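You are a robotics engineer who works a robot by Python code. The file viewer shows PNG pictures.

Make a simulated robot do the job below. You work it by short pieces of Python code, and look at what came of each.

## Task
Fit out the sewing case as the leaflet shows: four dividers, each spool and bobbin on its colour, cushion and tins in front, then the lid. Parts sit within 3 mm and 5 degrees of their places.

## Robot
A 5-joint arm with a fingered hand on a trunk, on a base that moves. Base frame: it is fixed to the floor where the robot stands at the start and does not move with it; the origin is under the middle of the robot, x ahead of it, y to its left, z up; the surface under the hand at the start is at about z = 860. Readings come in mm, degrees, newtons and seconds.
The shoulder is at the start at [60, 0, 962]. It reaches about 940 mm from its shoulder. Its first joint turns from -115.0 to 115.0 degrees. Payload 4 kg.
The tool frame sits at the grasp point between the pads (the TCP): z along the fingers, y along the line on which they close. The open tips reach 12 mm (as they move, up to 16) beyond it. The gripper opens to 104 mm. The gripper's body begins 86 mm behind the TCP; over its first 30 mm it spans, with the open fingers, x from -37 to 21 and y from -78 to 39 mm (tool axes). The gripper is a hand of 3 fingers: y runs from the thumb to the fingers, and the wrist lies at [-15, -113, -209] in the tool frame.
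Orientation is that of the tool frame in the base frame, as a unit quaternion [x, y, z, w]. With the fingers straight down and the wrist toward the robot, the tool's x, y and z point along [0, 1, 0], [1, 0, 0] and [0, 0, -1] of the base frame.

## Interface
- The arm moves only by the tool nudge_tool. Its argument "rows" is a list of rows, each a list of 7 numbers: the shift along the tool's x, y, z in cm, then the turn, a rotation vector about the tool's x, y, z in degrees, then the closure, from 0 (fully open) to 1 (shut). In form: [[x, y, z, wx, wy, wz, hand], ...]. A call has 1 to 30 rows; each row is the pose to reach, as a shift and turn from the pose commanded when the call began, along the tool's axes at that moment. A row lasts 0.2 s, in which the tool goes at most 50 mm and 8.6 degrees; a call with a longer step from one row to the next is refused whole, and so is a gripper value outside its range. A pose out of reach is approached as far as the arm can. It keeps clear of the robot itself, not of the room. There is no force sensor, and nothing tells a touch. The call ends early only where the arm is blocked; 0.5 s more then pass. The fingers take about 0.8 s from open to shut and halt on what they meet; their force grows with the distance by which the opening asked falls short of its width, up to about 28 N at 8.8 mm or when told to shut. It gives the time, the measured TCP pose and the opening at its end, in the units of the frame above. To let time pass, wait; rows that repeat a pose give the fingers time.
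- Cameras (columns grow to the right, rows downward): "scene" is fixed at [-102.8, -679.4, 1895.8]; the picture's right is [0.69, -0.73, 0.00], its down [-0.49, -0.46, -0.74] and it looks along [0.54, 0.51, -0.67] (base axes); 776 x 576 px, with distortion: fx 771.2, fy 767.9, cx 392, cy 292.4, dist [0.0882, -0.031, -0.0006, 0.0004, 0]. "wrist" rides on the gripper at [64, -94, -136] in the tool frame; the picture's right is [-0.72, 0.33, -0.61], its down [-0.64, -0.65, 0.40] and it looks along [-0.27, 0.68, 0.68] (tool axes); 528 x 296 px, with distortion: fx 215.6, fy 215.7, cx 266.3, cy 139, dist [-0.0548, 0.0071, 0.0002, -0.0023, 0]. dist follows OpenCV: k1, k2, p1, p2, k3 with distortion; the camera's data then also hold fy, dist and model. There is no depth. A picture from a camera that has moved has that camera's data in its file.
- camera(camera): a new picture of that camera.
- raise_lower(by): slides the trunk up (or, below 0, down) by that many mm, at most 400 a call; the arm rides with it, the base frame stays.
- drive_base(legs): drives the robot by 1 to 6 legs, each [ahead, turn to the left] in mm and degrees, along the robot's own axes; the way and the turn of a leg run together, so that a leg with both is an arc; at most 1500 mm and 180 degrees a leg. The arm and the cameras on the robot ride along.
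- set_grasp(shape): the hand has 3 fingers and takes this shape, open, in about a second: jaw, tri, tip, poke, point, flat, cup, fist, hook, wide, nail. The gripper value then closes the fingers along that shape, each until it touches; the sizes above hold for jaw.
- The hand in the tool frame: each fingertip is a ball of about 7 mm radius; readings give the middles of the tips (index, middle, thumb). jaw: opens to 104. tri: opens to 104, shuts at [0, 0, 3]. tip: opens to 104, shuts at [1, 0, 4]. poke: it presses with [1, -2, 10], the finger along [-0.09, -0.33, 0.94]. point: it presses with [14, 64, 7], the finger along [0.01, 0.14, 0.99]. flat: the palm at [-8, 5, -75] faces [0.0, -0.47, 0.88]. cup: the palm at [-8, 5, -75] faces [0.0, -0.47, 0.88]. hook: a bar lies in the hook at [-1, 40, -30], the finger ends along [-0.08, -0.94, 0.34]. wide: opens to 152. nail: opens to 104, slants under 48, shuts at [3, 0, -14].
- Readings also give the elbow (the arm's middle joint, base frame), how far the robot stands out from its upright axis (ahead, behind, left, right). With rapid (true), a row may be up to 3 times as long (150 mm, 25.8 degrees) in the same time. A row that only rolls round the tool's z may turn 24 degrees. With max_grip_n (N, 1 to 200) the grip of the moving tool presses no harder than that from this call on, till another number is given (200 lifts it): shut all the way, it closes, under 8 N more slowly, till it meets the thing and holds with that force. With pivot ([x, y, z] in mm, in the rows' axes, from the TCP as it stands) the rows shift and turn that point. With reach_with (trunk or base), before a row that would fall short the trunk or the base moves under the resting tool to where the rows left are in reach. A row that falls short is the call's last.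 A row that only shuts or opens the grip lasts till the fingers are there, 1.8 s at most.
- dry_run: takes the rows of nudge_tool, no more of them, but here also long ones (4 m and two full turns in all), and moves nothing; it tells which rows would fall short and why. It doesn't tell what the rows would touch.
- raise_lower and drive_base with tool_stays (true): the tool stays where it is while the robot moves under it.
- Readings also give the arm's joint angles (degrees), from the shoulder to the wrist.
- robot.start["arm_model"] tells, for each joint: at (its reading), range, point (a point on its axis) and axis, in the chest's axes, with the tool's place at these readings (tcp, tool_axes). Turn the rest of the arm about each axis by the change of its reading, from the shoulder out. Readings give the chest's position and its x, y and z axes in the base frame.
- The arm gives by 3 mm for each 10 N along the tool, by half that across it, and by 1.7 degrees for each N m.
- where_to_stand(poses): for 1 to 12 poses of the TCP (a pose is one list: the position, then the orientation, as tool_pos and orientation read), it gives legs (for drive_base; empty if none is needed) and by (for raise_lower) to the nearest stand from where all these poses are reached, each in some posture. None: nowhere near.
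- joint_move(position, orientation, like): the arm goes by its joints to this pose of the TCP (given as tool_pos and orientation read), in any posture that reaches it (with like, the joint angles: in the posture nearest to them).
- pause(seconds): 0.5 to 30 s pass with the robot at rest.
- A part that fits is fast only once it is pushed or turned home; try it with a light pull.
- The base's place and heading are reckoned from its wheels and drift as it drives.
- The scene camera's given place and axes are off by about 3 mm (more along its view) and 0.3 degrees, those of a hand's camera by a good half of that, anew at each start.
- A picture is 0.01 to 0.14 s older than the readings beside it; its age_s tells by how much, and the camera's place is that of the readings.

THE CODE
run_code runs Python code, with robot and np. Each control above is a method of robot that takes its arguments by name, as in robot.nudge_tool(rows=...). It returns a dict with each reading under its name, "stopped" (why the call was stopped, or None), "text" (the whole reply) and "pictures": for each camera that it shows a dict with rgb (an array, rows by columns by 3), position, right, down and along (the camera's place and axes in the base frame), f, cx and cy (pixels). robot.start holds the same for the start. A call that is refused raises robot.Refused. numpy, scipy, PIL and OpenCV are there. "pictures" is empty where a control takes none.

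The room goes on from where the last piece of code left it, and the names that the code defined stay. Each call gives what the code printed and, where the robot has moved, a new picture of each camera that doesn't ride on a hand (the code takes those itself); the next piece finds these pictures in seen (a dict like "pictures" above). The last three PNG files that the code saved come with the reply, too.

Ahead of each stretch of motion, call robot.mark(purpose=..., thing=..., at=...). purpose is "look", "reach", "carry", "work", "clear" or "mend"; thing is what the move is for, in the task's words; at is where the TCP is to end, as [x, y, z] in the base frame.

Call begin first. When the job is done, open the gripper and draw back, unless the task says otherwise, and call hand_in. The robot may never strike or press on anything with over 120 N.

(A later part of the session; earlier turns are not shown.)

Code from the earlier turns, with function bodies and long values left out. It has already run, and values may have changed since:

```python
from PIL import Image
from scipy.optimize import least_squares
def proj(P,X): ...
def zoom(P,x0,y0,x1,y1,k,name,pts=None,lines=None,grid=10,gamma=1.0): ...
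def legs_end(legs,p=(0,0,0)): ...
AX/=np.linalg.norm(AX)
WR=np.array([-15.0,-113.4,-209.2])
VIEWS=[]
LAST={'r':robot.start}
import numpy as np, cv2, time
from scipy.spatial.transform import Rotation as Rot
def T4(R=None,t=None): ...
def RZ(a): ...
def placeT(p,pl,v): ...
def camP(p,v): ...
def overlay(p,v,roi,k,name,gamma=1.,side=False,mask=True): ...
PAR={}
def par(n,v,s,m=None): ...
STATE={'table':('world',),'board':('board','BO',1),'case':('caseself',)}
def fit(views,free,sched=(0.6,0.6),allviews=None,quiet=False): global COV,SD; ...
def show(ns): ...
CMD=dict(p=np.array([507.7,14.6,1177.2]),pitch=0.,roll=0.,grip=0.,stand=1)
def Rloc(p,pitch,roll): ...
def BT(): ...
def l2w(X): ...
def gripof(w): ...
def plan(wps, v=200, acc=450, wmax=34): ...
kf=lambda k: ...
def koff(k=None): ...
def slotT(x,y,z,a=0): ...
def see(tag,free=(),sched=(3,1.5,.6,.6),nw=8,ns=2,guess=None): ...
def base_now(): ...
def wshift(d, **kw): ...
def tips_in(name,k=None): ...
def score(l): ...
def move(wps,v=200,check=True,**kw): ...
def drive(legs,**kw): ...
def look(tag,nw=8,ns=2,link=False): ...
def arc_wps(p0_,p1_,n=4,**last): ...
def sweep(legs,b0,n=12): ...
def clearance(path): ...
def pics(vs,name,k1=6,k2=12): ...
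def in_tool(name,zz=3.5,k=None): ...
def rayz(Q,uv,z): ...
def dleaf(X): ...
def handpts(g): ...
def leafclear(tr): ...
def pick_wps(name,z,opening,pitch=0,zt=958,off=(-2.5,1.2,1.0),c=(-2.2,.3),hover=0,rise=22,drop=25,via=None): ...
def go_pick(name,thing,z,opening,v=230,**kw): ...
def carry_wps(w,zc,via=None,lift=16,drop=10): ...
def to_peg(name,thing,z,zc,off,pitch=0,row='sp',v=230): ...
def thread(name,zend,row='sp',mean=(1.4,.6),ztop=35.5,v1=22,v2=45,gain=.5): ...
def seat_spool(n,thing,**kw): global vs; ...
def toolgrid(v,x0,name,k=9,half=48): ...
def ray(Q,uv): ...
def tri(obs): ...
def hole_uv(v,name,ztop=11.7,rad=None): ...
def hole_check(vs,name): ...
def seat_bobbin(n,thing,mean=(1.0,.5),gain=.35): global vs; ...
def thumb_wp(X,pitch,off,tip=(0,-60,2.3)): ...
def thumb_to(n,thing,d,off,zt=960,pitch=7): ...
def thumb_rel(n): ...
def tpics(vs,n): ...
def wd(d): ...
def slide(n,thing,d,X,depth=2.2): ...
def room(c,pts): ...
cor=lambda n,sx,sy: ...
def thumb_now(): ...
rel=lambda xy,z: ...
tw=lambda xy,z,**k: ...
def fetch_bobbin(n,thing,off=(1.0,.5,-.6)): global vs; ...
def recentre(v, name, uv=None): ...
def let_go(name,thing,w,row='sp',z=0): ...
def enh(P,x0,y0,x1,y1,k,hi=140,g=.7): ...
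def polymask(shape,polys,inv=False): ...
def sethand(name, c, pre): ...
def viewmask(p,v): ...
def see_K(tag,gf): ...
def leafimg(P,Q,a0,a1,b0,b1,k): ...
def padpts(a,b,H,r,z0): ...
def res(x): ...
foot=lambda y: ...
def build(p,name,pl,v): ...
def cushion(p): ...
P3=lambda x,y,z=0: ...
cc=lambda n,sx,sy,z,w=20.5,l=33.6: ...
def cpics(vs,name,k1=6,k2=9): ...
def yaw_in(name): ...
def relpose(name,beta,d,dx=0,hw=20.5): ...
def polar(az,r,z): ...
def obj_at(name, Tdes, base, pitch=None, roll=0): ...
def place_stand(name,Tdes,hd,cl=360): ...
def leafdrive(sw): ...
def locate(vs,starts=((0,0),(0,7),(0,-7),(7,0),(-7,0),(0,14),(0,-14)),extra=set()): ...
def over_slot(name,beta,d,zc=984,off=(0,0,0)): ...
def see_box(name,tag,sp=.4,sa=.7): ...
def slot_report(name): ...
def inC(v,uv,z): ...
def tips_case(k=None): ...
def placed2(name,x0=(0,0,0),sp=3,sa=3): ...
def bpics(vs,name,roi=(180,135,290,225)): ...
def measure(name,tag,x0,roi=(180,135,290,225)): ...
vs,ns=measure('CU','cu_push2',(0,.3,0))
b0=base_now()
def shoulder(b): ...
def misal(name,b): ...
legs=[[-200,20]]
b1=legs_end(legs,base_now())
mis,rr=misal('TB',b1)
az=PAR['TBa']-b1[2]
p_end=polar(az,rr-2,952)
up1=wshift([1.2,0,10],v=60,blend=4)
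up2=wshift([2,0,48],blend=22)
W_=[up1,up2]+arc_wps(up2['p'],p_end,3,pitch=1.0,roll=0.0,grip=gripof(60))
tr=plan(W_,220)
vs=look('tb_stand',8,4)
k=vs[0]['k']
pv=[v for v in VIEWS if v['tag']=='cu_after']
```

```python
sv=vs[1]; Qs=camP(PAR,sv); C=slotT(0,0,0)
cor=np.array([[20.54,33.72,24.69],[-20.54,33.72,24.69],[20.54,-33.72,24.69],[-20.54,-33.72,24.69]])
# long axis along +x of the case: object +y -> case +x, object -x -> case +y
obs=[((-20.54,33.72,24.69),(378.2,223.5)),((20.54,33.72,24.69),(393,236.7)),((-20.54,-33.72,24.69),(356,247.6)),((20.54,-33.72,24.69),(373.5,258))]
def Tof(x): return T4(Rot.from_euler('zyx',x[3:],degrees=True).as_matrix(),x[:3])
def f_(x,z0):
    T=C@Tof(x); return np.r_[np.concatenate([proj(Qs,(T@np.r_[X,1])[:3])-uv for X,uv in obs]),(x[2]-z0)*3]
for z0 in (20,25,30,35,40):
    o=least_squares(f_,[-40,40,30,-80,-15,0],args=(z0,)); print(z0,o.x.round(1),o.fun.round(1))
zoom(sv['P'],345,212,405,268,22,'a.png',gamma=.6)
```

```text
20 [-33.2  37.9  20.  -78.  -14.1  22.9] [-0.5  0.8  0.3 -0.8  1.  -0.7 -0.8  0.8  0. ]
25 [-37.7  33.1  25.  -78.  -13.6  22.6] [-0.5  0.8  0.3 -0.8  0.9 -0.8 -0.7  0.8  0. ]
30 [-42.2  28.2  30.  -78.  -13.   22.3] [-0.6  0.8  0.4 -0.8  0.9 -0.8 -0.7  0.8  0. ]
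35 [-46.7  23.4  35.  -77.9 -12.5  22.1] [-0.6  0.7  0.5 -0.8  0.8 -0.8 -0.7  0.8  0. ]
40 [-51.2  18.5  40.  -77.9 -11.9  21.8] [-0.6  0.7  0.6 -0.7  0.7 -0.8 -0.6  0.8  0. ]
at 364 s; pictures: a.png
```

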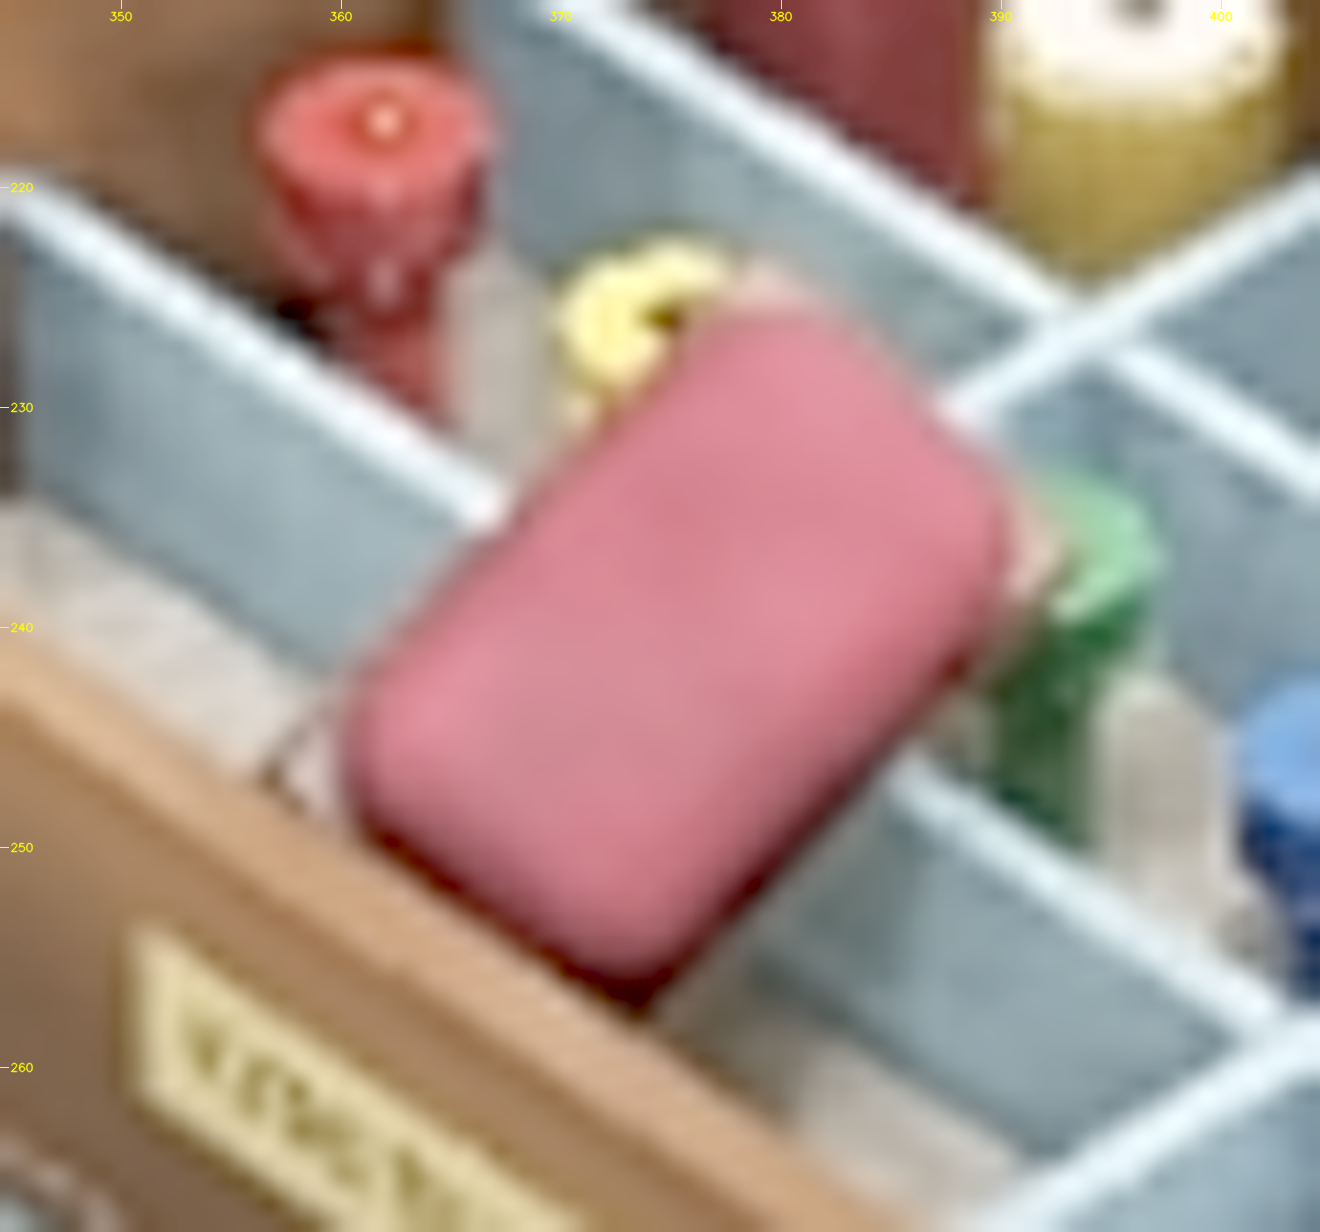

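```python
o=least_squares(f_,[-40,40,30,-80,-15,0],args=(36,)); Tc=C@Tof(o.x); print(o.x.round(1),Tc.round(2))
def side_grasp(Tc,base,zg=36,yg=0,phi=0,chi=0,c=(-2.5,0),chz=None):
    # tool y along the thing's +x; returns waypoint, (incl,phi,chi), wrist distance, joints
    Bn=T4(RZ(base[2]),[base[0],base[1],0]); Di=np.linalg.inv(Tc)
    def E_(x): return Di@Bn@T4(Rloc(x[:3],x[3],x[4]),x[:3])
    def ang(E): return np.degrees([np.arcsin(E[2,1]),np.arcsin(E[2,0]),np.arctan2(E[1,1],E[0,1])])
    def f(x):
        E=E_(x); a=ang(E); return np.r_[(E@[c[0],c[1],3.5,1])[:3]-[0,yg,zg],a[1]-phi,a[2]-chi]
    x=least_squares(f,np.r_[(np.linalg.inv(Bn)@Tc)[:3,3]+[0,0,35],-10,80]).x
    R=Rloc(x[:3],x[3],x[4]); chz=LAST['r']['chest position'][2] if chz is None else chz
    wd_=np.linalg.norm(x[:3]+R@[-15,-113,-209]-[60,0,chz])
    return dict(p=x[:3],pitch=x[3],roll=x[4]),ang(E_(x)),wd_
for base in [(-3,237,65),(-3,250,45),(0,300,60),(0,350,50),(-10,170,50)]:
    for phi in (0,-8,8):
        w,a,wd_=side_grasp(Tc,base,phi=phi); print(base,phi,'pitch %.1f roll %.1f'%(w['pitch'],w['roll']),a.round(1),round(wd_),w['p'].round(0))
print(WR,AX)
```

```text
[-47.6  22.4  36.  -77.9 -12.4  22. ] [[ 1.5000e-01  9.6000e-01 -2.4000e-01  7.6757e+02]
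 [-9.3000e-01  6.0000e-02 -3.5000e-01  1.8521e+02]
 [-3.2000e-01  2.7000e-01  9.1000e-01  9.0517e+02]
 [ 0.0000e+00  0.0000e+00  0.0000e+00  1.0000e+00]]
(-3, 237, 65) 0 pitch -20.6 roll 75.0 [-12.9  -0.    0. ] 683 [ 263. -720.  941.]
(-3, 237, 65) -8 pitch -27.5 roll 69.9 [-15.  -8.  -0.] 714 [ 263. -721.  941.]
(-3, 237, 65) 8 pitch -13.9 roll 79.8 [-11.5   8.    0. ] 652 [ 262. -720.  941.]
(-3, 250, 45) 0 pitch -20.6 roll 74.6 [-12.8  -0.   -0. ] 666 [ 484. -596.  941.]
(-3, 250, 45) -8 pitch -27.4 roll 69.5 [-14.9  -8.   -0. ] 698 [ 485. -596.  941.]
(-3, 250, 45) 8 pitch -13.8 roll 79.5 [-11.3   8.    0. ] 636 [ 484. -596.  941.]
(0, 300, 60) 0 pitch -20.2 roll 70.5 [-11.5  -0.    0. ] 688 [ 269. -723.  941.]
(0, 300, 60) -8 pitch -27.2 roll 65.4 [-14.2  -8.   -0. ] 721 [ 269. -724.  941.]
(0, 300, 60) 8 pitch -13.3 roll 75.3 [-9.5  8.  -0. ] 658 [ 268. -723.  942.]
(0, 350, 50) 0 pitch -19.8 roll 67.3 [-10.5  -0.   -0. ] 693 [ 352. -698.  941.]
(0, 350, 50) -8 pitch -26.9 roll 62.2 [-13.5  -8.   -0. ] 726 [ 352. -698.  941.]
(0, 350, 50) 8 pitch -12.8 roll 72.0 [-8.  8. -0.] 661 [ 351. -698.  942.]
(-10, 170, 50) 0 pitch -21.0 roll 80.5 [-14.6  -0.   -0. ] 666 [ 496. -590.  941.]
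(-10, 170, 50) -8 pitch -27.7 roll 75.4 [-16.  -8.   0.] 697 [ 496. -590.  941.]
(-10, 170, 50) 8 pitch -14.3 roll 85.4 [-13.8   8.   -0. ] 636 [ 495. -590.  941.]
[ -15.  -113.4 -209.2] [0.         0.60182251 0.79862987]
at 364 s; pictures: none, as the robot has not moved
```

```python
b0=base_now()
o_=least_squares(lambda x:(legs_end([[x[0],0],[x[1],-30]],b0)-[-4,243,0])[:2],[85,130]); legs=[[round(o_.x[0]),0],[round(o_.x[1]),-30]]
sw=sweep(legs,b0); print(legs,legs_end(legs,b0).round(1),clearance(sw).min(),leafdrive(sw))
assert clearance(sw).min()>357 and leafdrive(sw)>50
pre='rCU0_'
for i in range(6): par(pre+str(i),0,5 if i<3 else 5)
STATE['CU']=('case',pre,Tof(o.x)); rf={pre+str(i) for i in range(6)}
for v in VIEWS:
    if v['tag'] in('cu_after','tb_stand'):
        v['state']['CU']=STATE['CU']
robot.mark(purpose='mend',thing='cushion',at=[768.,185.,941.])
drive(legs)
vs=look('cu_stand2',8,6); k=vs[0]['k']
for i in range(6): par('k%d_%d'%(k,i),0,.7 if i<3 else .1)
locate(vs)
overlay(PAR,vs[0],(0,0,400,296),3,'b.png',gamma=.8)
fit([vs[1]],rf,(3,3,1.5,1.5,.6,.6),quiet=True); show(sorted(rf))
overlay(PAR,vs[1],(345,212,405,268),13,'a.png',gamma=.7,side=True)
```

```text
[[76, 0], [134, -30]] [ -4.2 242.4  54.5] 359.49784540765484 142.14003701449386
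stand 17 odometry [ -4.24 242.44  54.77] asked [ -4.16 242.35  54.55]
sync: shift [-0.42 -0.51 -0.22] off-plane [ 0.    0.01 -0.01] err 0.40
t 366.0  read-cmd [-2.2 -0.   0.2] [-0.11  0.02  0.02] fk-cmd [-0.2 -0.2 -0.5] w 58.0 chz 1069.2 qc [9.8640e+01 2.5930e+01 1.0381e+02 1.2340e+01 9.0000e-02] dq [ 0.06  0.07 -0.01 -0.04  0.01]
(0, 0) [54.6, -4.7, 244.4] 3.13
(0, 7) [54.5, -4.4, 245.2] 3.14
(0, -7) [54.5, -4.2, 243.9] 3.43
(7, 0) [54.1, 2.7, 246.9] 3.95
(-7, 0) [54.6, -4.7, 244.7] 3.1
(0, 14) [54.3, -2.9, 251.6] 3.56
(0, -14) [54.6, -5.7, 237.9] 3.7
base [ -4.8 244.6  54.6] koff [ 0.01  0.01  0.14 -0.03  0.17 -0.01] score 3.04
rCU0_0 -2.93(1.64), rCU0_1 -1.41(2.47), rCU0_2 -0.76(4.36), rCU0_3 -2.45(2.50), rCU0_4 4.07(2.22), rCU0_5 0.33(1.56)
at 366 s; pictures: scene, b.png, a.png
```

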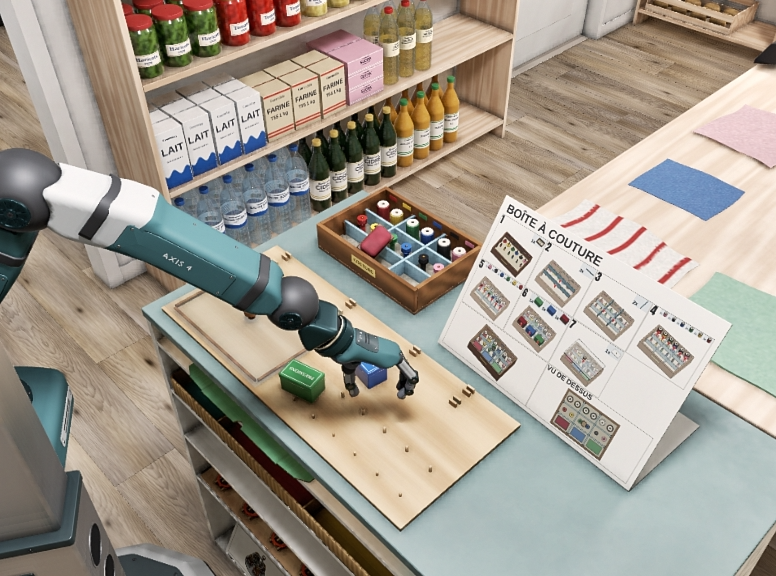

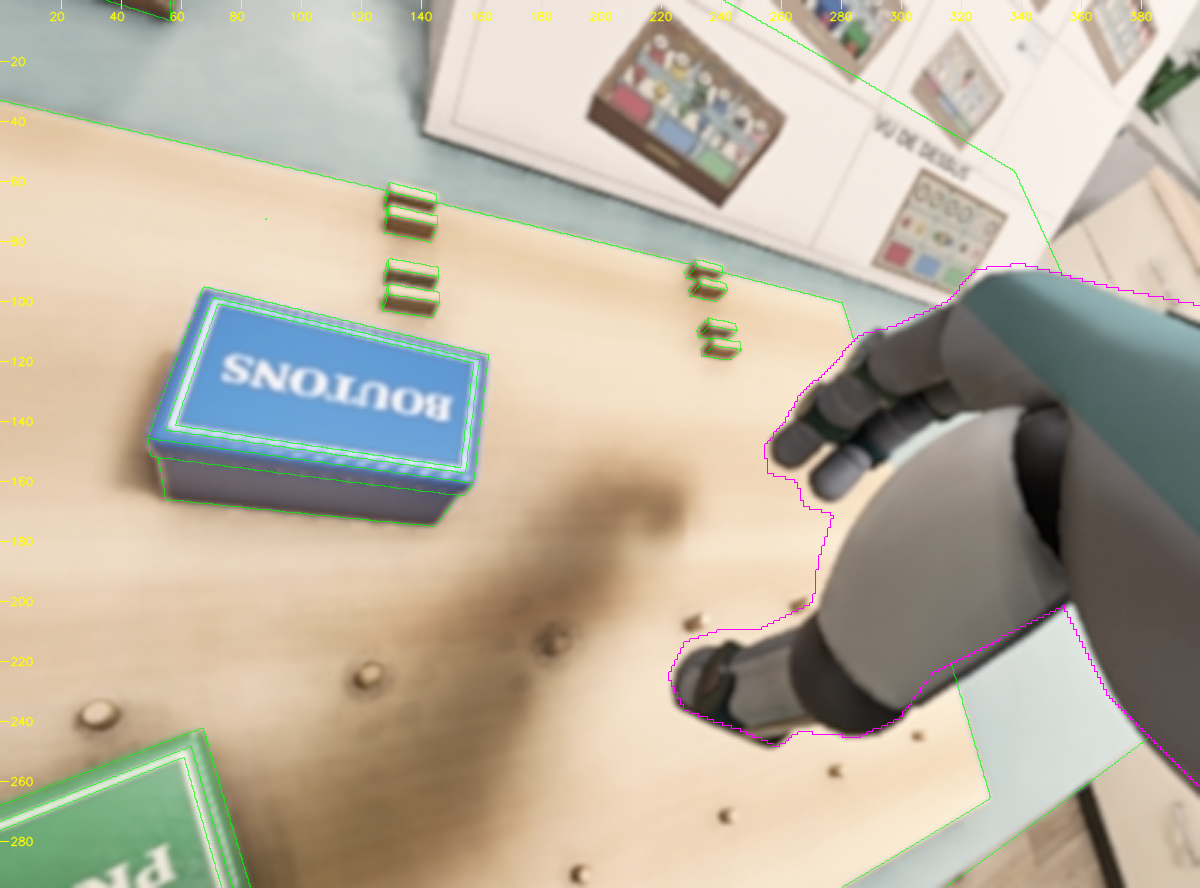

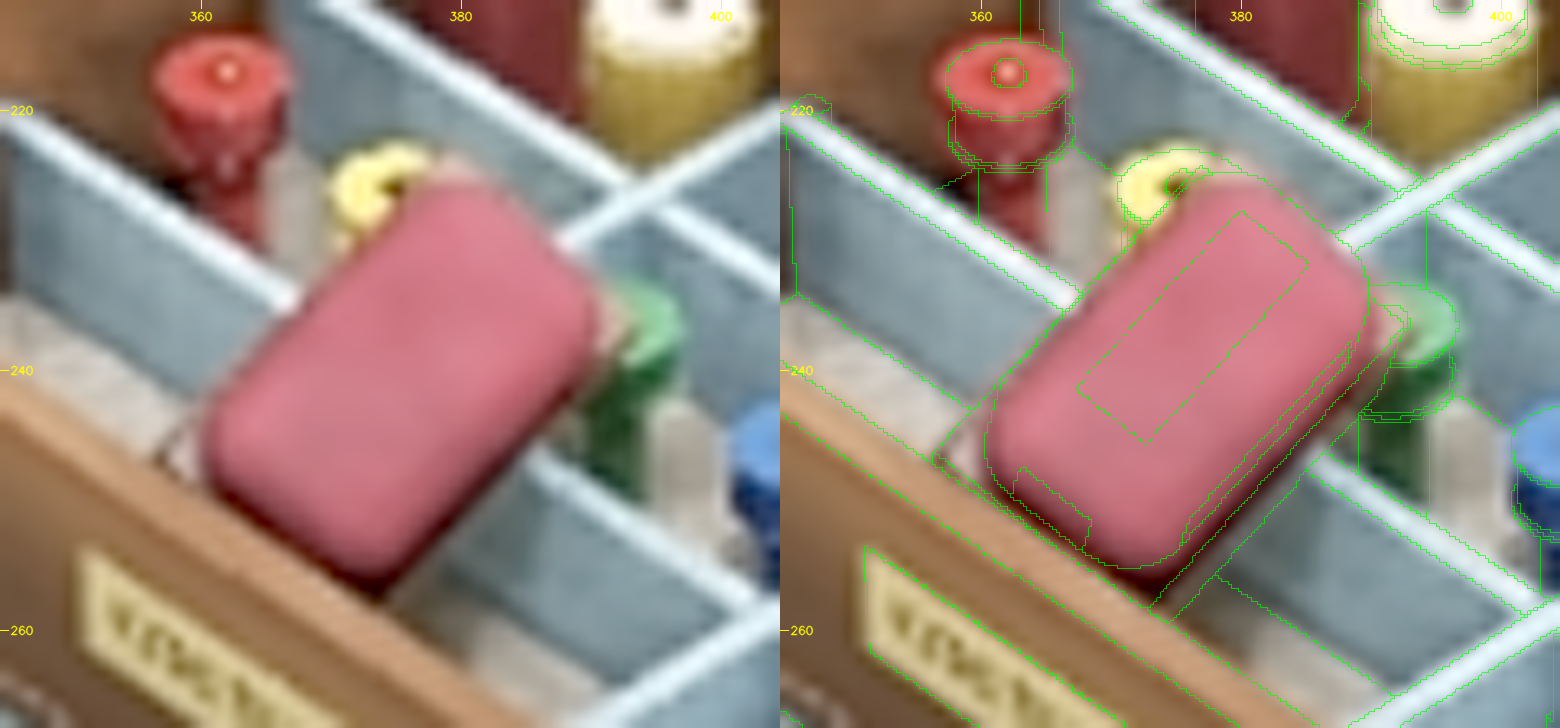

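```python
Tc=placeT(PAR,STATE['CU'],vs[0]); w,a,wd_=side_grasp(Tc,base_now()); print(w,a,wd_)
R=Rloc(w['p'],w['pitch'],w['roll']); ph=w['p']-R[:,2]*48
print('hover',l2w(ph))
p0=CMD['p'].copy(); pm=ph+[0,0,12]
W_=arc_wps(p0,pm,4,pitch=w['pitch'],roll=w['roll'],grip=gripof(62))
for i,dz in enumerate((15,18,10)): W_[i]['p'][2]+=dz
W_[-1]['p']=ph
tr=plan(W_,220); print('leaflet',leafclear(tr),len(tr))
def lowest(tr):
    for s in tr:
        T=np.linalg.inv(slotT(0,0,0))@BT()@T4(Rloc(s[:3],s[3],s[4]),s[:3]); H=handpts(s[5]); X=H[:,:3]@T[:3,:3].T+T[:3,3]; i=np.argmin(X[:,2]-H[:,3]); print(T[:3,3].round(0),s[3:].round(1),'low',X[i].round(0),round(X[i,2]-H[i,3]))
lowest(tr)
```

```text
{'p': array([ 384.25046828, -666.68608173,  940.5832638 ]), 'pitch': np.float64(-22.74426716670406), 'roll': np.float64(73.37268650964326)} [-9.36456701e+00 -1.17314293e-12 -1.38386508e-12] 685.4937037408196
hover [753.89677509 144.73033838 979.77253829]
leaflet 62.93987769073438 18
[-321. -286.   86.] [0.3 1.9 0.4] low [-301. -318.   83.] 76
[-303. -275.   92.] [-1.   6.2  0.4] low [-283. -308.   87.] 80
[-284. -263.   98.] [-2.5 10.6  0.4] low [-266. -297.   92.] 85
[-266. -251.  103.] [-3.9 15.1  0.4] low [-248. -285.   96.] 89
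[-247. -238.  108.] [-5.4 19.6  0.4] low [-231. -272.   99.] 92
[-229. -224.  112.] [-6.8 24.1  0.4] low [-214. -258.  101.] 94
[-211. -209.  115.] [-8.3 28.6  0.4] low [-198. -243.  103.] 96
[-194. -193.  118.] [-9.7 33.1  0.4] low [-181. -228.  104.] 97
[-177. -177.  120.] [-11.2  37.6   0.4] low [-166. -211.  104.] 97
[-160. -160.  121.] [-12.6  42.1   0.4] low [-151. -194.  104.] 97
[-144. -142.  122.] [-14.1  46.5   0.4] low [-136. -175.  103.] 96
[-129. -123.  122.] [-15.5  51.    0.4] low [-122. -156.  102.] 95
[-114. -103.  121.] [-17.   55.5   0.4] low [-109. -136.  100.] 93
[-99. -83. 119.] [-18.4  60.    0.4] low [ -96. -115.   97.] 90
[-86. -61. 117.] [-19.9  64.5   0.4] low [-84. -93.  93.] 86
[-72. -40. 114.] [-21.3  69.    0.4] low [-72. -71.  89.] 82
[-62. -24. 111.] [-22.4  72.2   0.4] low [-64. -55.  86.] 79
[-59. -19. 111.] [-22.7  73.4   0.4] low [-61. -50.  86.] 79
at 366 s; pictures: none, as the robot has not moved
```

```python
robot.mark(purpose='mend',thing='cushion',at=[float(a) for a in l2w(ph).round(0)])
move(W_,v=220)
vs=look('cu_hover2',8,4); k=vs[0]['k']
for i in range(6): par('k%d_%d'%(k,i),0,2.5 if i<3 else .5)
overlay(PAR,vs[0],(60,20,400,296),4,'a.png',gamma=.75)
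zoom(vs[1]['P'],280,120,480,320,5,'b.png',gamma=.8)
```

```text
t 370.8  read-cmd [ 1.2  1.5 -0.2] [0.04 0.03 0.14] fk-cmd [ 1.8  1.2 -0.5] w 60.2 chz 1069.2 qc [69.16 63.21 29.92 72.62 73.37] dq [-0.16 -0.21  0.48 -0.22  0.13]
at 371 s; pictures: scene, a.png, b.png
```

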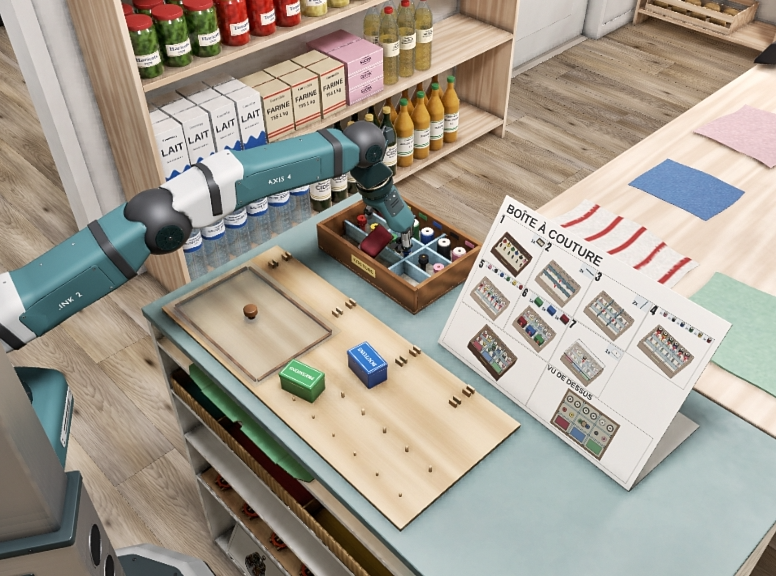

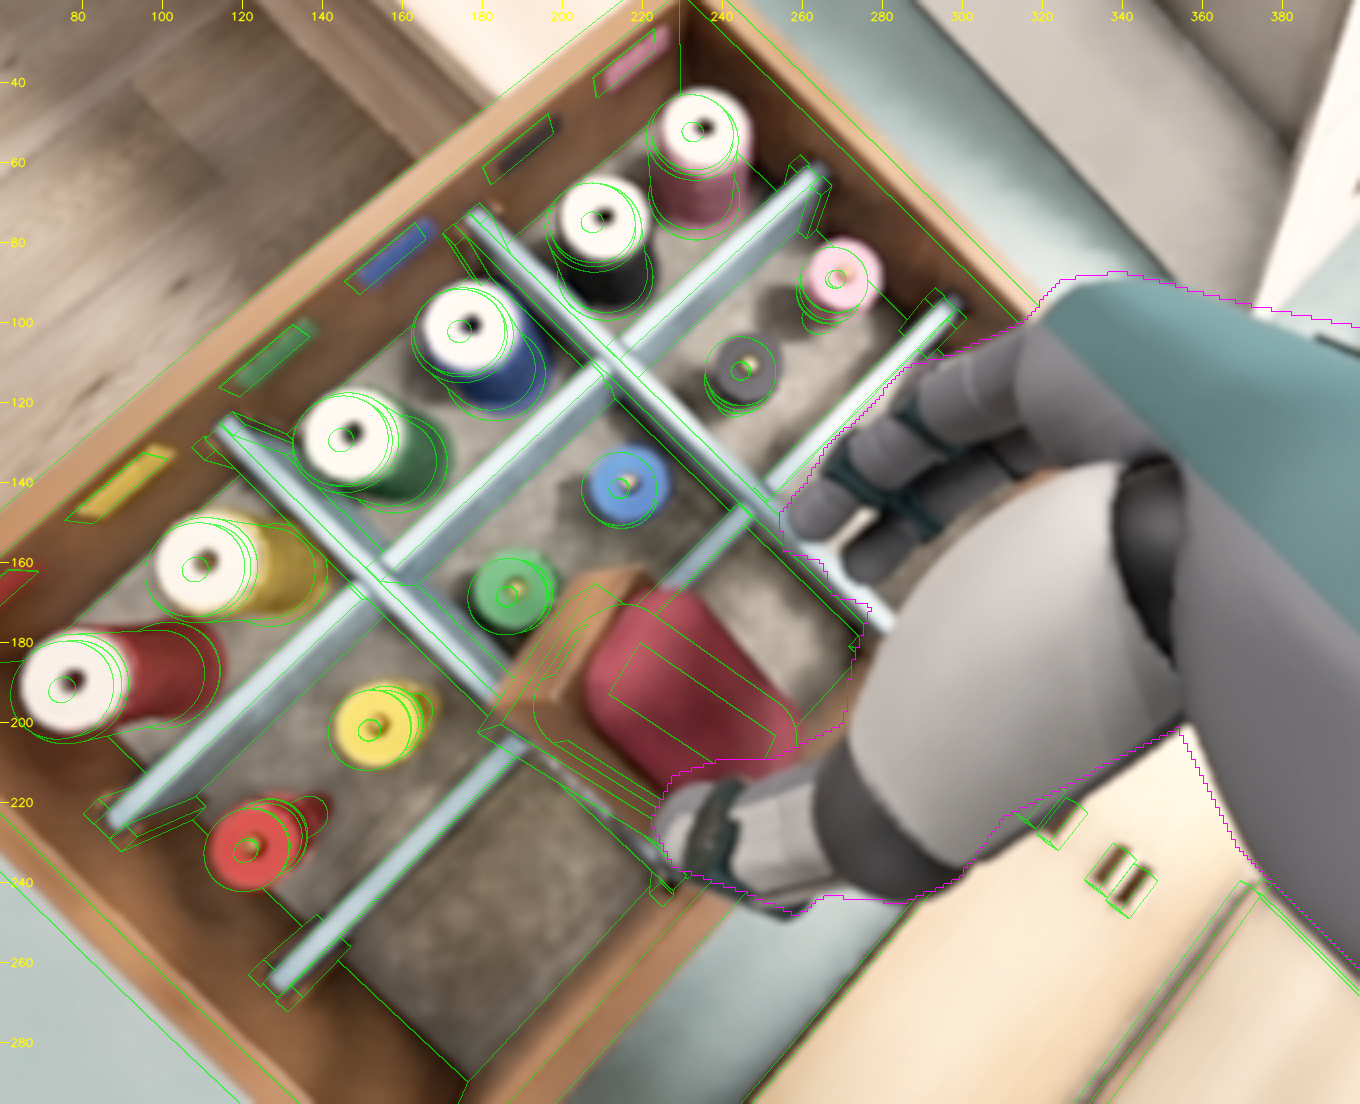

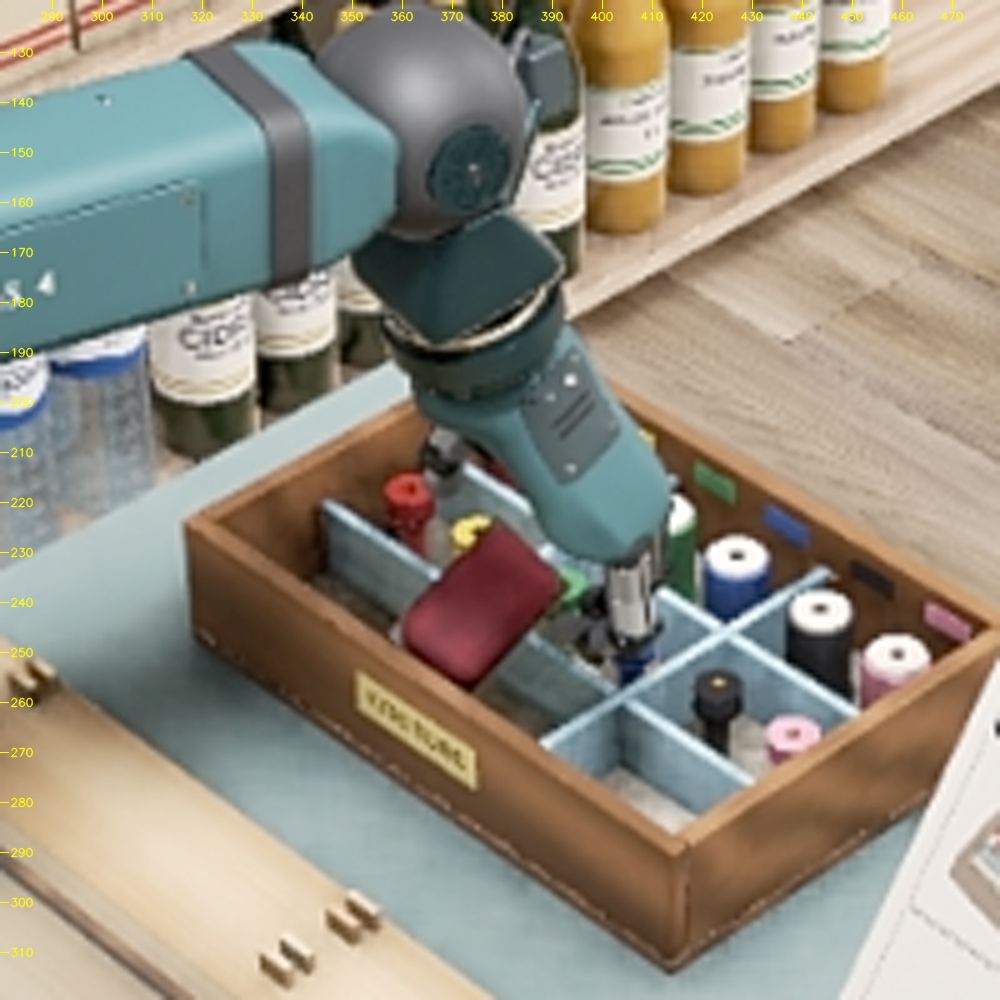

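```python
fit([vs[0]],kf(k),(3,3,1.5,1.5,.6,.6),quiet=True); print(koff().round(2),score(vs[0]['lin']))
zoom(vs[0]['P'],172,150,272,240,13,'a.png',gamma=.55)
overlay(PAR,vs[0],(60,20,400,296),4,'b.png',gamma=.75)
```

```text
[ 2.83  0.12 -0.25  0.3   0.05  0.32] 3.054424713453778
at 371 s; pictures: a.png, b.png
```

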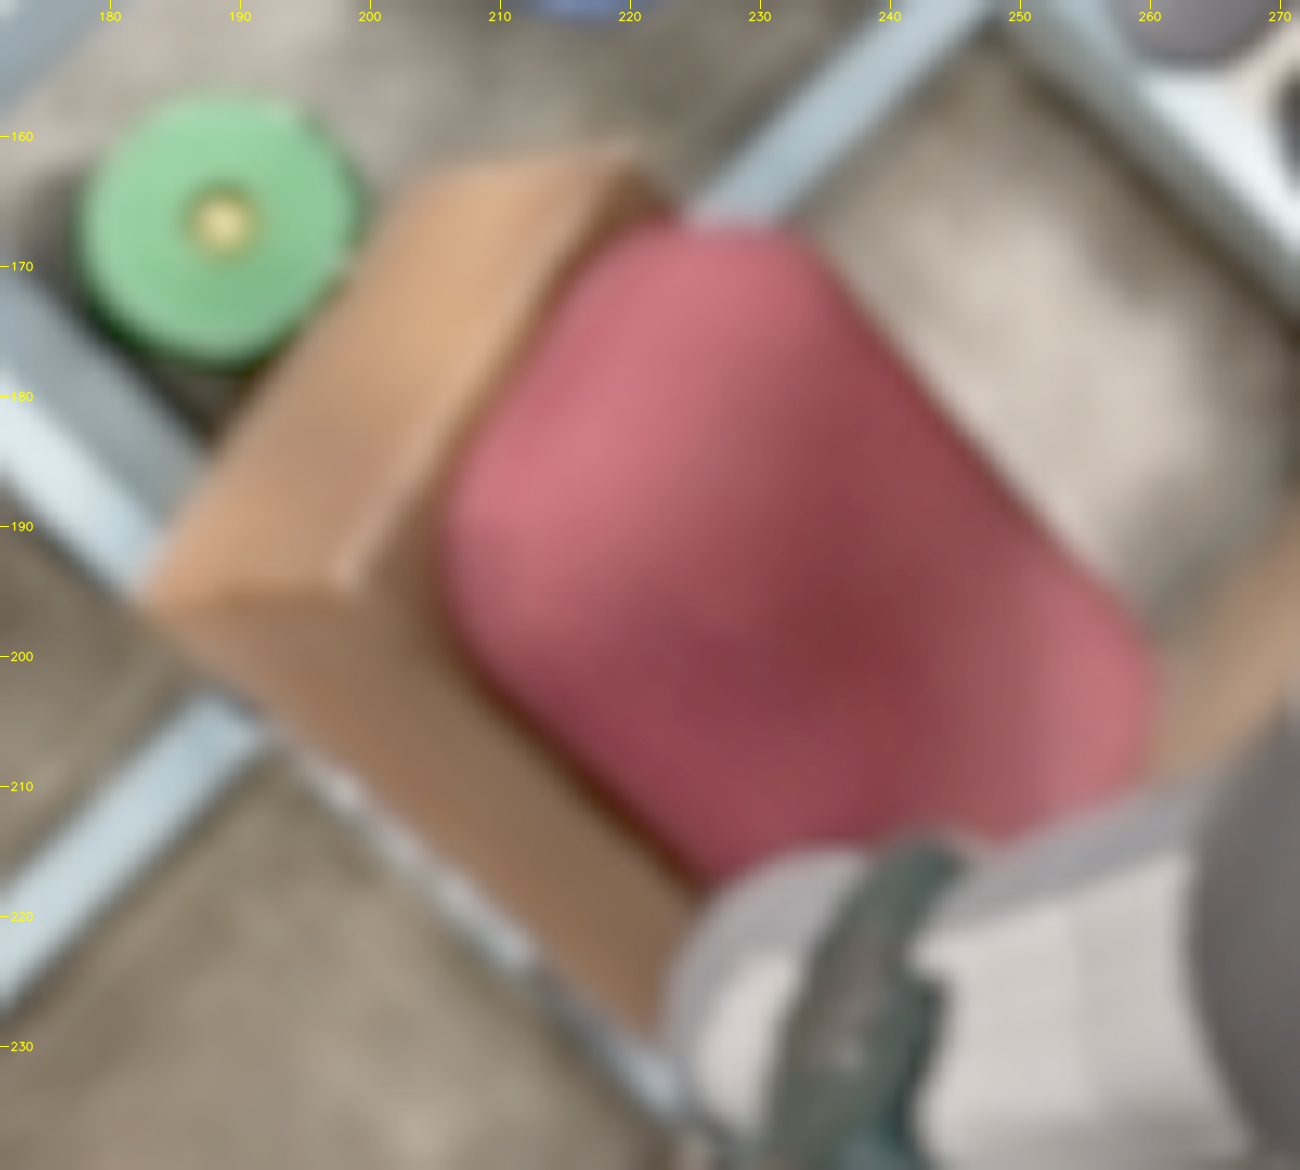

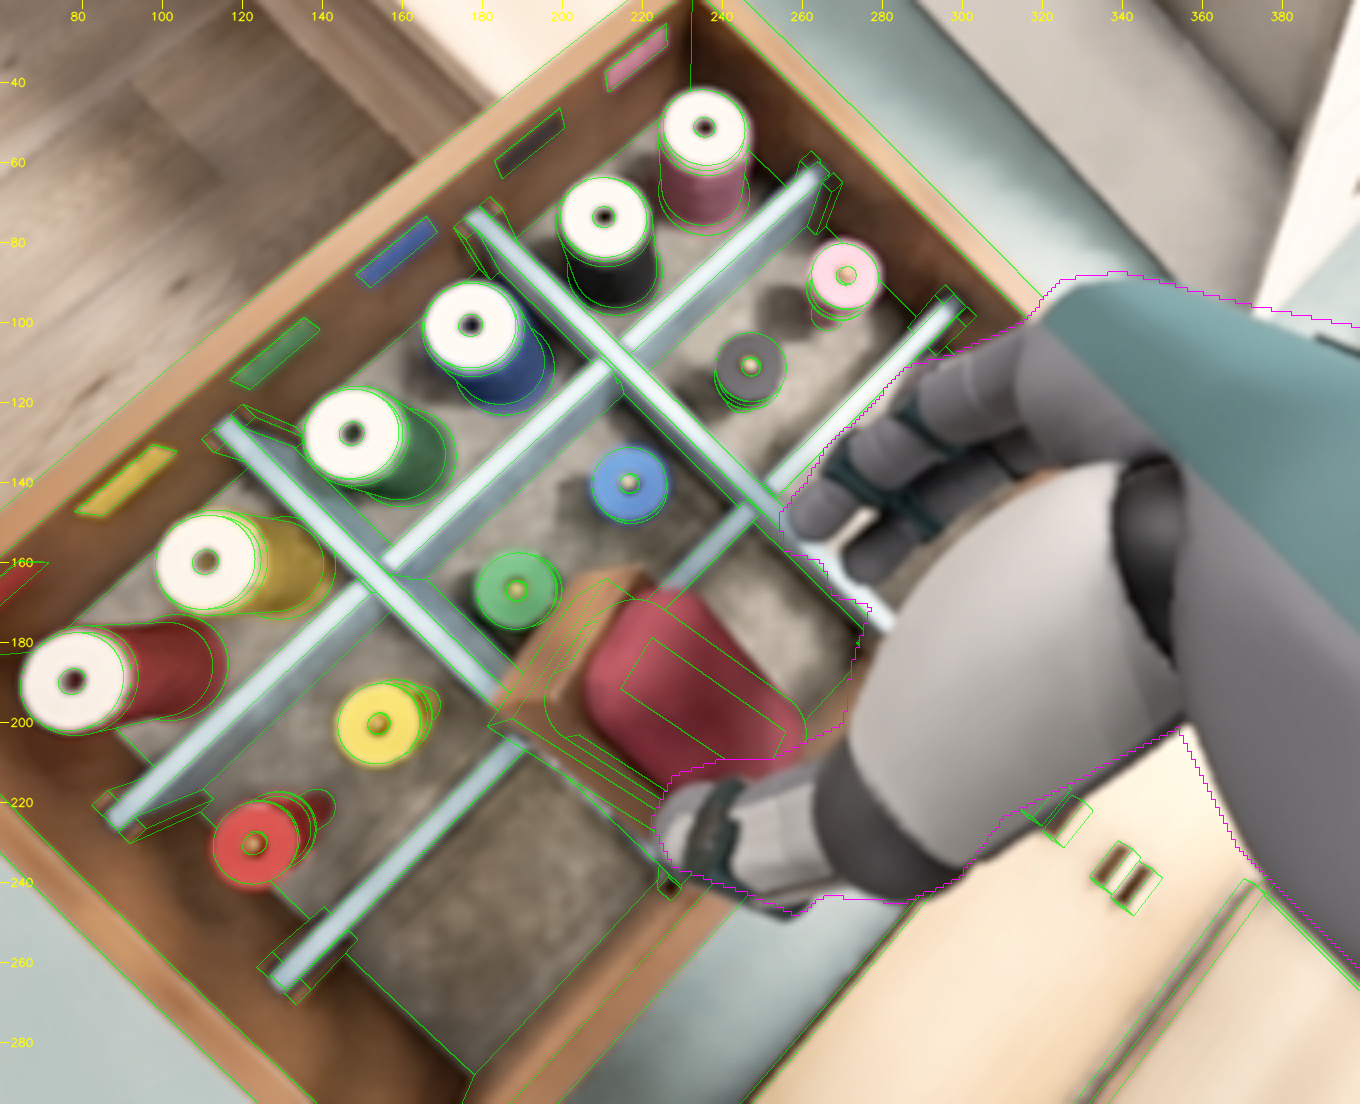

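```python
Qw=camP(PAR,vs[0]); Qs=camP(PAR,vs[1])
obs_s=[((-20.54,33.72,24.69),(379,223)),((20.54,33.72,24.69),(393,236.5)),((-20.54,-33.72,24.69),(357.3,246.7))]
obs_w=[((-20.54,33.72,0),(181.5,196)),((-20.54,33.72,24.69),(197.5,195)),((20.54,33.72,24.69),(219.8,160.7)),((20.54,33.72,0),(204,163))]
def f2(x):
    T=C@Tof(x); a=proj(Qw,(T@[-20.54,33.72,0,1])[:3]); b=proj(Qw,(T@[-20.54,-33.72,0,1])[:3]); n=np.array([-(b-a)[1],(b-a)[0]]); n/=np.linalg.norm(n)
    return np.r_[np.concatenate([proj(Qs,(T@np.r_[X,1])[:3])-uv for X,uv in obs_s]),np.concatenate([proj(Qw,(T@np.r_[X,1])[:3])-uv for X,uv in obs_w]),n@(np.array([222,230.5])-a)]
o=least_squares(f2,o.x); print(o.x.round(1),o.fun.round(1))
pre='rCU1_'
for i in range(6): par(pre+str(i),0,2 if i<3 else 3)
STATE['CU']=('case',pre,Tof(o.x)); rf={pre+str(i) for i in range(6)}
sv=[v for v in VIEWS if v['tag']=='cu_stand2' and v['cam']=='scene'][0]
for v in vs+[sv]: v['state']['CU']=STATE['CU']
sv['wt']=1
fit([vs[0],sv],rf|kf(k),(1.5,1.5,.6,.6,.6),quiet=True); show(sorted(rf)); print(score(vs[0]['lin']),koff().round(2))
Tc=placeT(PAR,STATE['CU'],vs[0]); E=np.linalg.inv(C)@Tc; print(E.round(2))
print([(E@[sx*20.54,sy*33.72,z,1])[:3].round(1).tolist() for sx in(-1,1) for sy in (-1,1) for z in (0,24.7)])
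a=overlay(PAR,vs[0],(172,150,272,240),7,None,gamma=.6,side=True); b=overlay(PAR,sv,(350,215,400,262),14,None,gamma=.7,side=True)
Image.fromarray(np.concatenate([a,b],0)).save('a.png')
for phi in (0,4):
    w,a,wd_=side_grasp(Tc,base_now(),phi=phi); print(w,a.round(1),wd_)
```

```text
[-43.5  25.3  41.6 -75.7 -25.9  37.7] [ 0.  -0.4  1.1 -0.1 -1.   0.3  0.1 -0.5  0.1  0.2 -0.2  0.1 -0.   0.4  0.1]
rCU1_0 -0.02(0.39), rCU1_1 0.85(0.37), rCU1_2 -0.19(0.56), rCU1_3 2.24(0.51), rCU1_4 1.26(0.57), rCU1_5 0.21(0.46)
2.9830298401252686 [ 2.76  0.28 -0.49  0.19 -0.01  0.32]
[[  0.24   0.85  -0.47 -42.71]
 [ -0.82  -0.08  -0.57  25.39]
 [ -0.52   0.52   0.68  41.93]
 [  0.     0.     0.     1.  ]]
[[-76.3, 45.0, 35.2], [-87.8, 31.0, 52.1], [-18.8, 39.5, 70.0], [-30.3, 25.5, 86.8], [-66.6, 11.3, 13.9], [-78.1, -2.7, 30.7], [-9.1, 5.8, 48.6], [-20.6, -8.2, 65.4]]
{'p': array([ 376.61983468, -664.47125844,  939.35398363]), 'pitch': np.float64(-5.93134426183392), 'roll': np.float64(86.72693535803455)} [ 2.4  0.  -0. ] 606.2990474507318
{'p': array([ 376.41122863, -664.25510323,  939.34441656]), 'pitch': np.float64(-2.7307895015968797), 'roll': np.float64(89.16560004058888)} [2.5 4.  0. ] 593.3190843103257
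at 371 s; pictures: a.png
```

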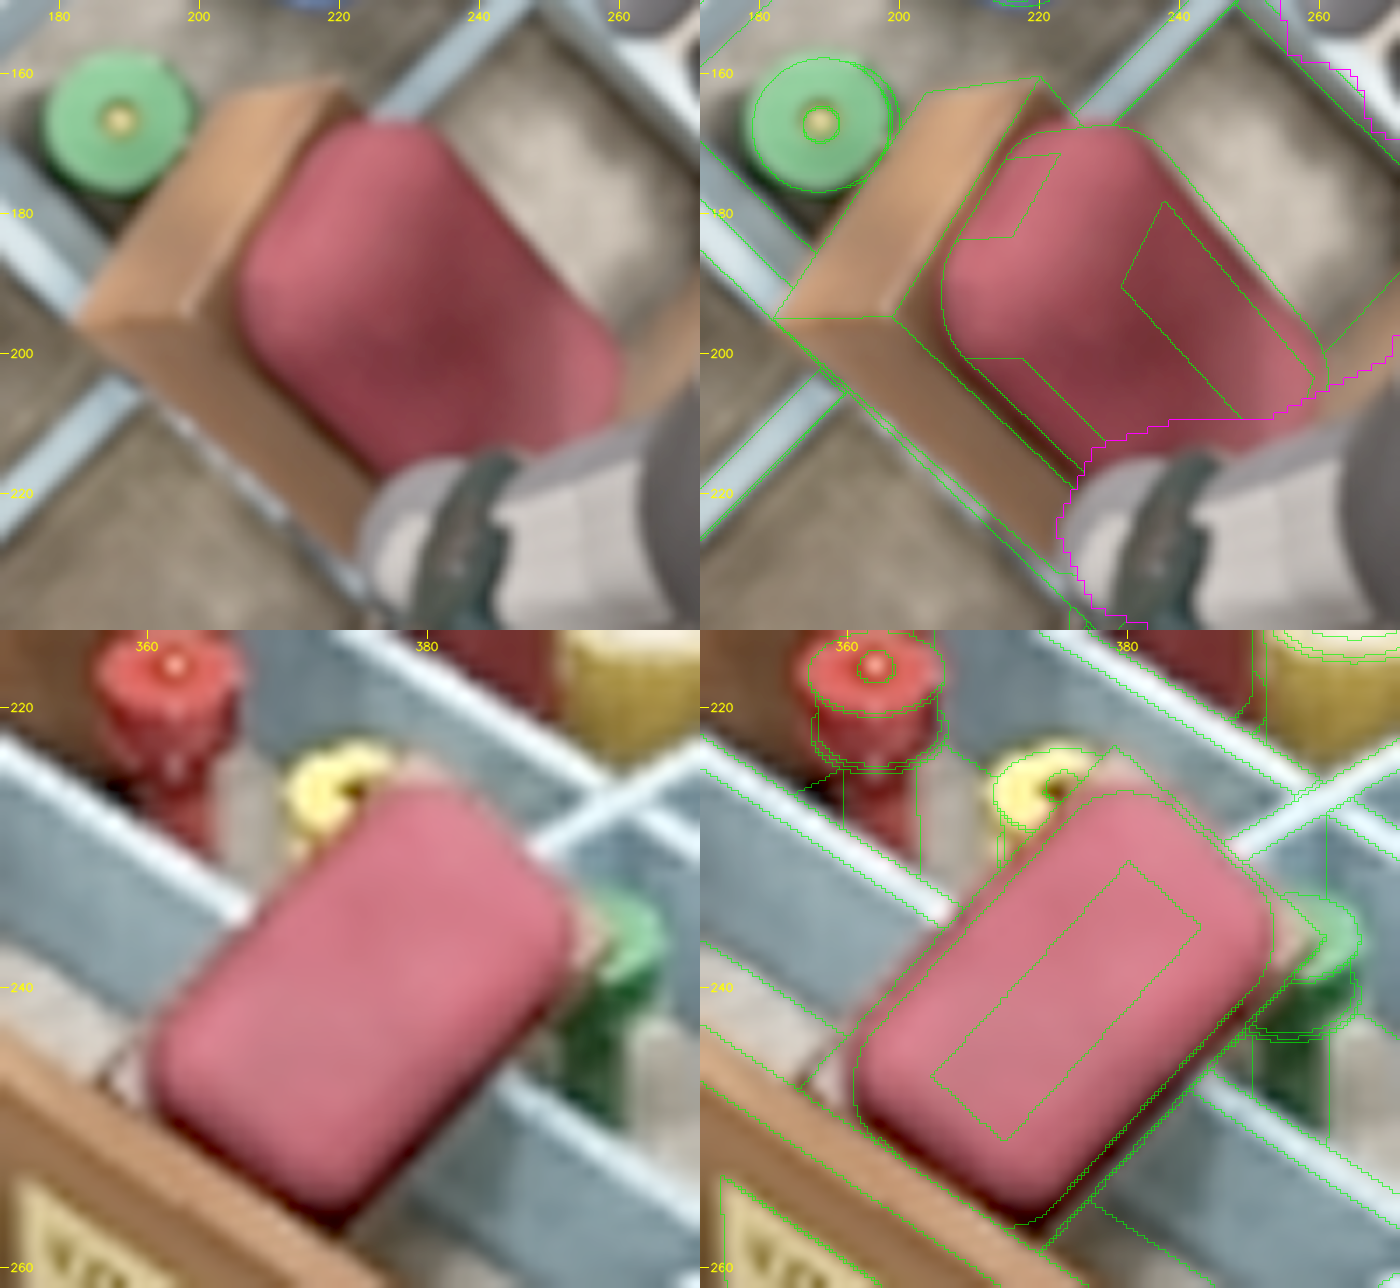

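```python
w,a,wd_=side_grasp(Tc,base_now(),zg=39.7,c=(-2.0,0)); w['p']=w['p']-np.array([1.5,-.3,0.]); print(w,a)
R=Rloc(w['p'],w['pitch'],w['roll'])
W_=[dict(p=w['p']-R[:,2]*24,pitch=w['pitch'],roll=w['roll'],grip=gripof(54),blend=16),dict(v=45,**w)]
tr=plan(W_,90); print('leaflet',leafclear(tr)); lowest(tr)
Ti=np.linalg.inv(Tc)
for s in tr:
    T=Ti@BT()@T4(Rloc(s[:3],s[3],s[4]),s[:3]); H=handpts(s[5]); X=H[:,:3]@T[:3,:3].T+T[:3,3]; print(X[[0,4,8]].round(0).tolist())
robot.mark(purpose='mend',thing='cushion',at=[float(a) for a in l2w(w['p']).round(0)])
move(W_,v=90)
vs=see('cu_pre2',rf); show(sorted(rf)); print(score(vs[0]['lin'])); in_tool('CU'); tips_in('CU'); tips_case(); cpics(vs,'CU')
```

```text
{'p': array([ 372.24584727, -663.43021294,  941.61876602]), 'pitch': np.float64(-5.925666800088196), 'roll': np.float64(86.56613867700142)} [2.45705887e+00 2.44647573e-14 9.96327508e-14]
leaflet 122.56172096742026
[-60. -18. 109.] [-21.1  74.7   0.4] low [-62. -49.  84.] 77
[-63. -17. 104.] [-17.8  77.2   0.4] low [-65. -47.  80.] 73
[-66. -16. 100.] [-14.5  79.8   0.4] low [-68. -45.  76.] 69
[-69. -15.  96.] [-11.2  82.4   0.5] low [-71. -43.  72.] 65
[-72. -13.  92.] [-8.  85.   0.5] low [-73. -40.  67.] 60
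[-69.  -8.  83.] [-6.1 86.4  0.5] low [-70. -34.  58.] 51
[-65.  -3.  76.] [-5.9 86.6  0.5] low [-66. -29.  52.] 45
[-62.  -0.  72.] [-5.9 86.6  0.5] low [-63. -26.  48.] 41
[[34.0, 11.0, 79.0], [35.0, 27.0, 74.0], [-42.0, 23.0, 76.0]]
[[34.0, 6.0, 77.0], [35.0, 23.0, 73.0], [-40.0, 18.0, 73.0]]
[[34.0, 2.0, 74.0], [34.0, 18.0, 71.0], [-39.0, 14.0, 71.0]]
[[34.0, -3.0, 72.0], [34.0, 14.0, 70.0], [-38.0, 9.0, 68.0]]
[[34.0, -7.0, 68.0], [34.0, 10.0, 68.0], [-36.0, 5.0, 65.0]]
[[34.0, -10.0, 58.0], [34.0, 7.0, 58.0], [-35.0, 2.0, 55.0]]
[[34.0, -10.0, 48.0], [34.0, 7.0, 48.0], [-35.0, 1.0, 46.0]]
[[35.0, -10.0, 43.0], [35.0, 7.0, 43.0], [-34.0, 1.0, 41.0]]
t 372.8  read-cmd [ 1.1 -0.3  0.4] [0.14 0.02 0.1 ] fk-cmd [ 1.7  0.1 -0.6] w 54.2 chz 1069.2 qc [67.62 46.44 72.6  29.89 86.57] dq [-0.12  0.16 -0.2   0.11  0.13]
tiles 337 med shift 0.35 koff [ 2.83 -0.05 -1.64 -0.06  0.    0.16] reading [ 1.6   0.09 -0.31  0.13  0.    0.03]
rCU1_0 0.74(0.33), rCU1_1 0.14(0.20), rCU1_2 -1.88(0.41), rCU1_3 2.43(0.39), rCU1_4 1.04(0.48), rCU1_5 0.55(0.35)
2.917665444496192
CU axis at tips (tool x,y) [-2.38  0.71] height of tips on it 39.3 dir [-0.18  2.24]
tcp in CU [-0.8  2.4 42.8] tips [[32.8, 8.3, 39.7], [34.6, -9.1, 40.6], [-35.6, 2.7, 37.8]]
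tips in case [[-46.1, -24.3, 54.5], [-60.9, -24.9, 45.1], [-66.3, 33.5, 85.5]]
at 373 s; pictures: scene, a.png
```

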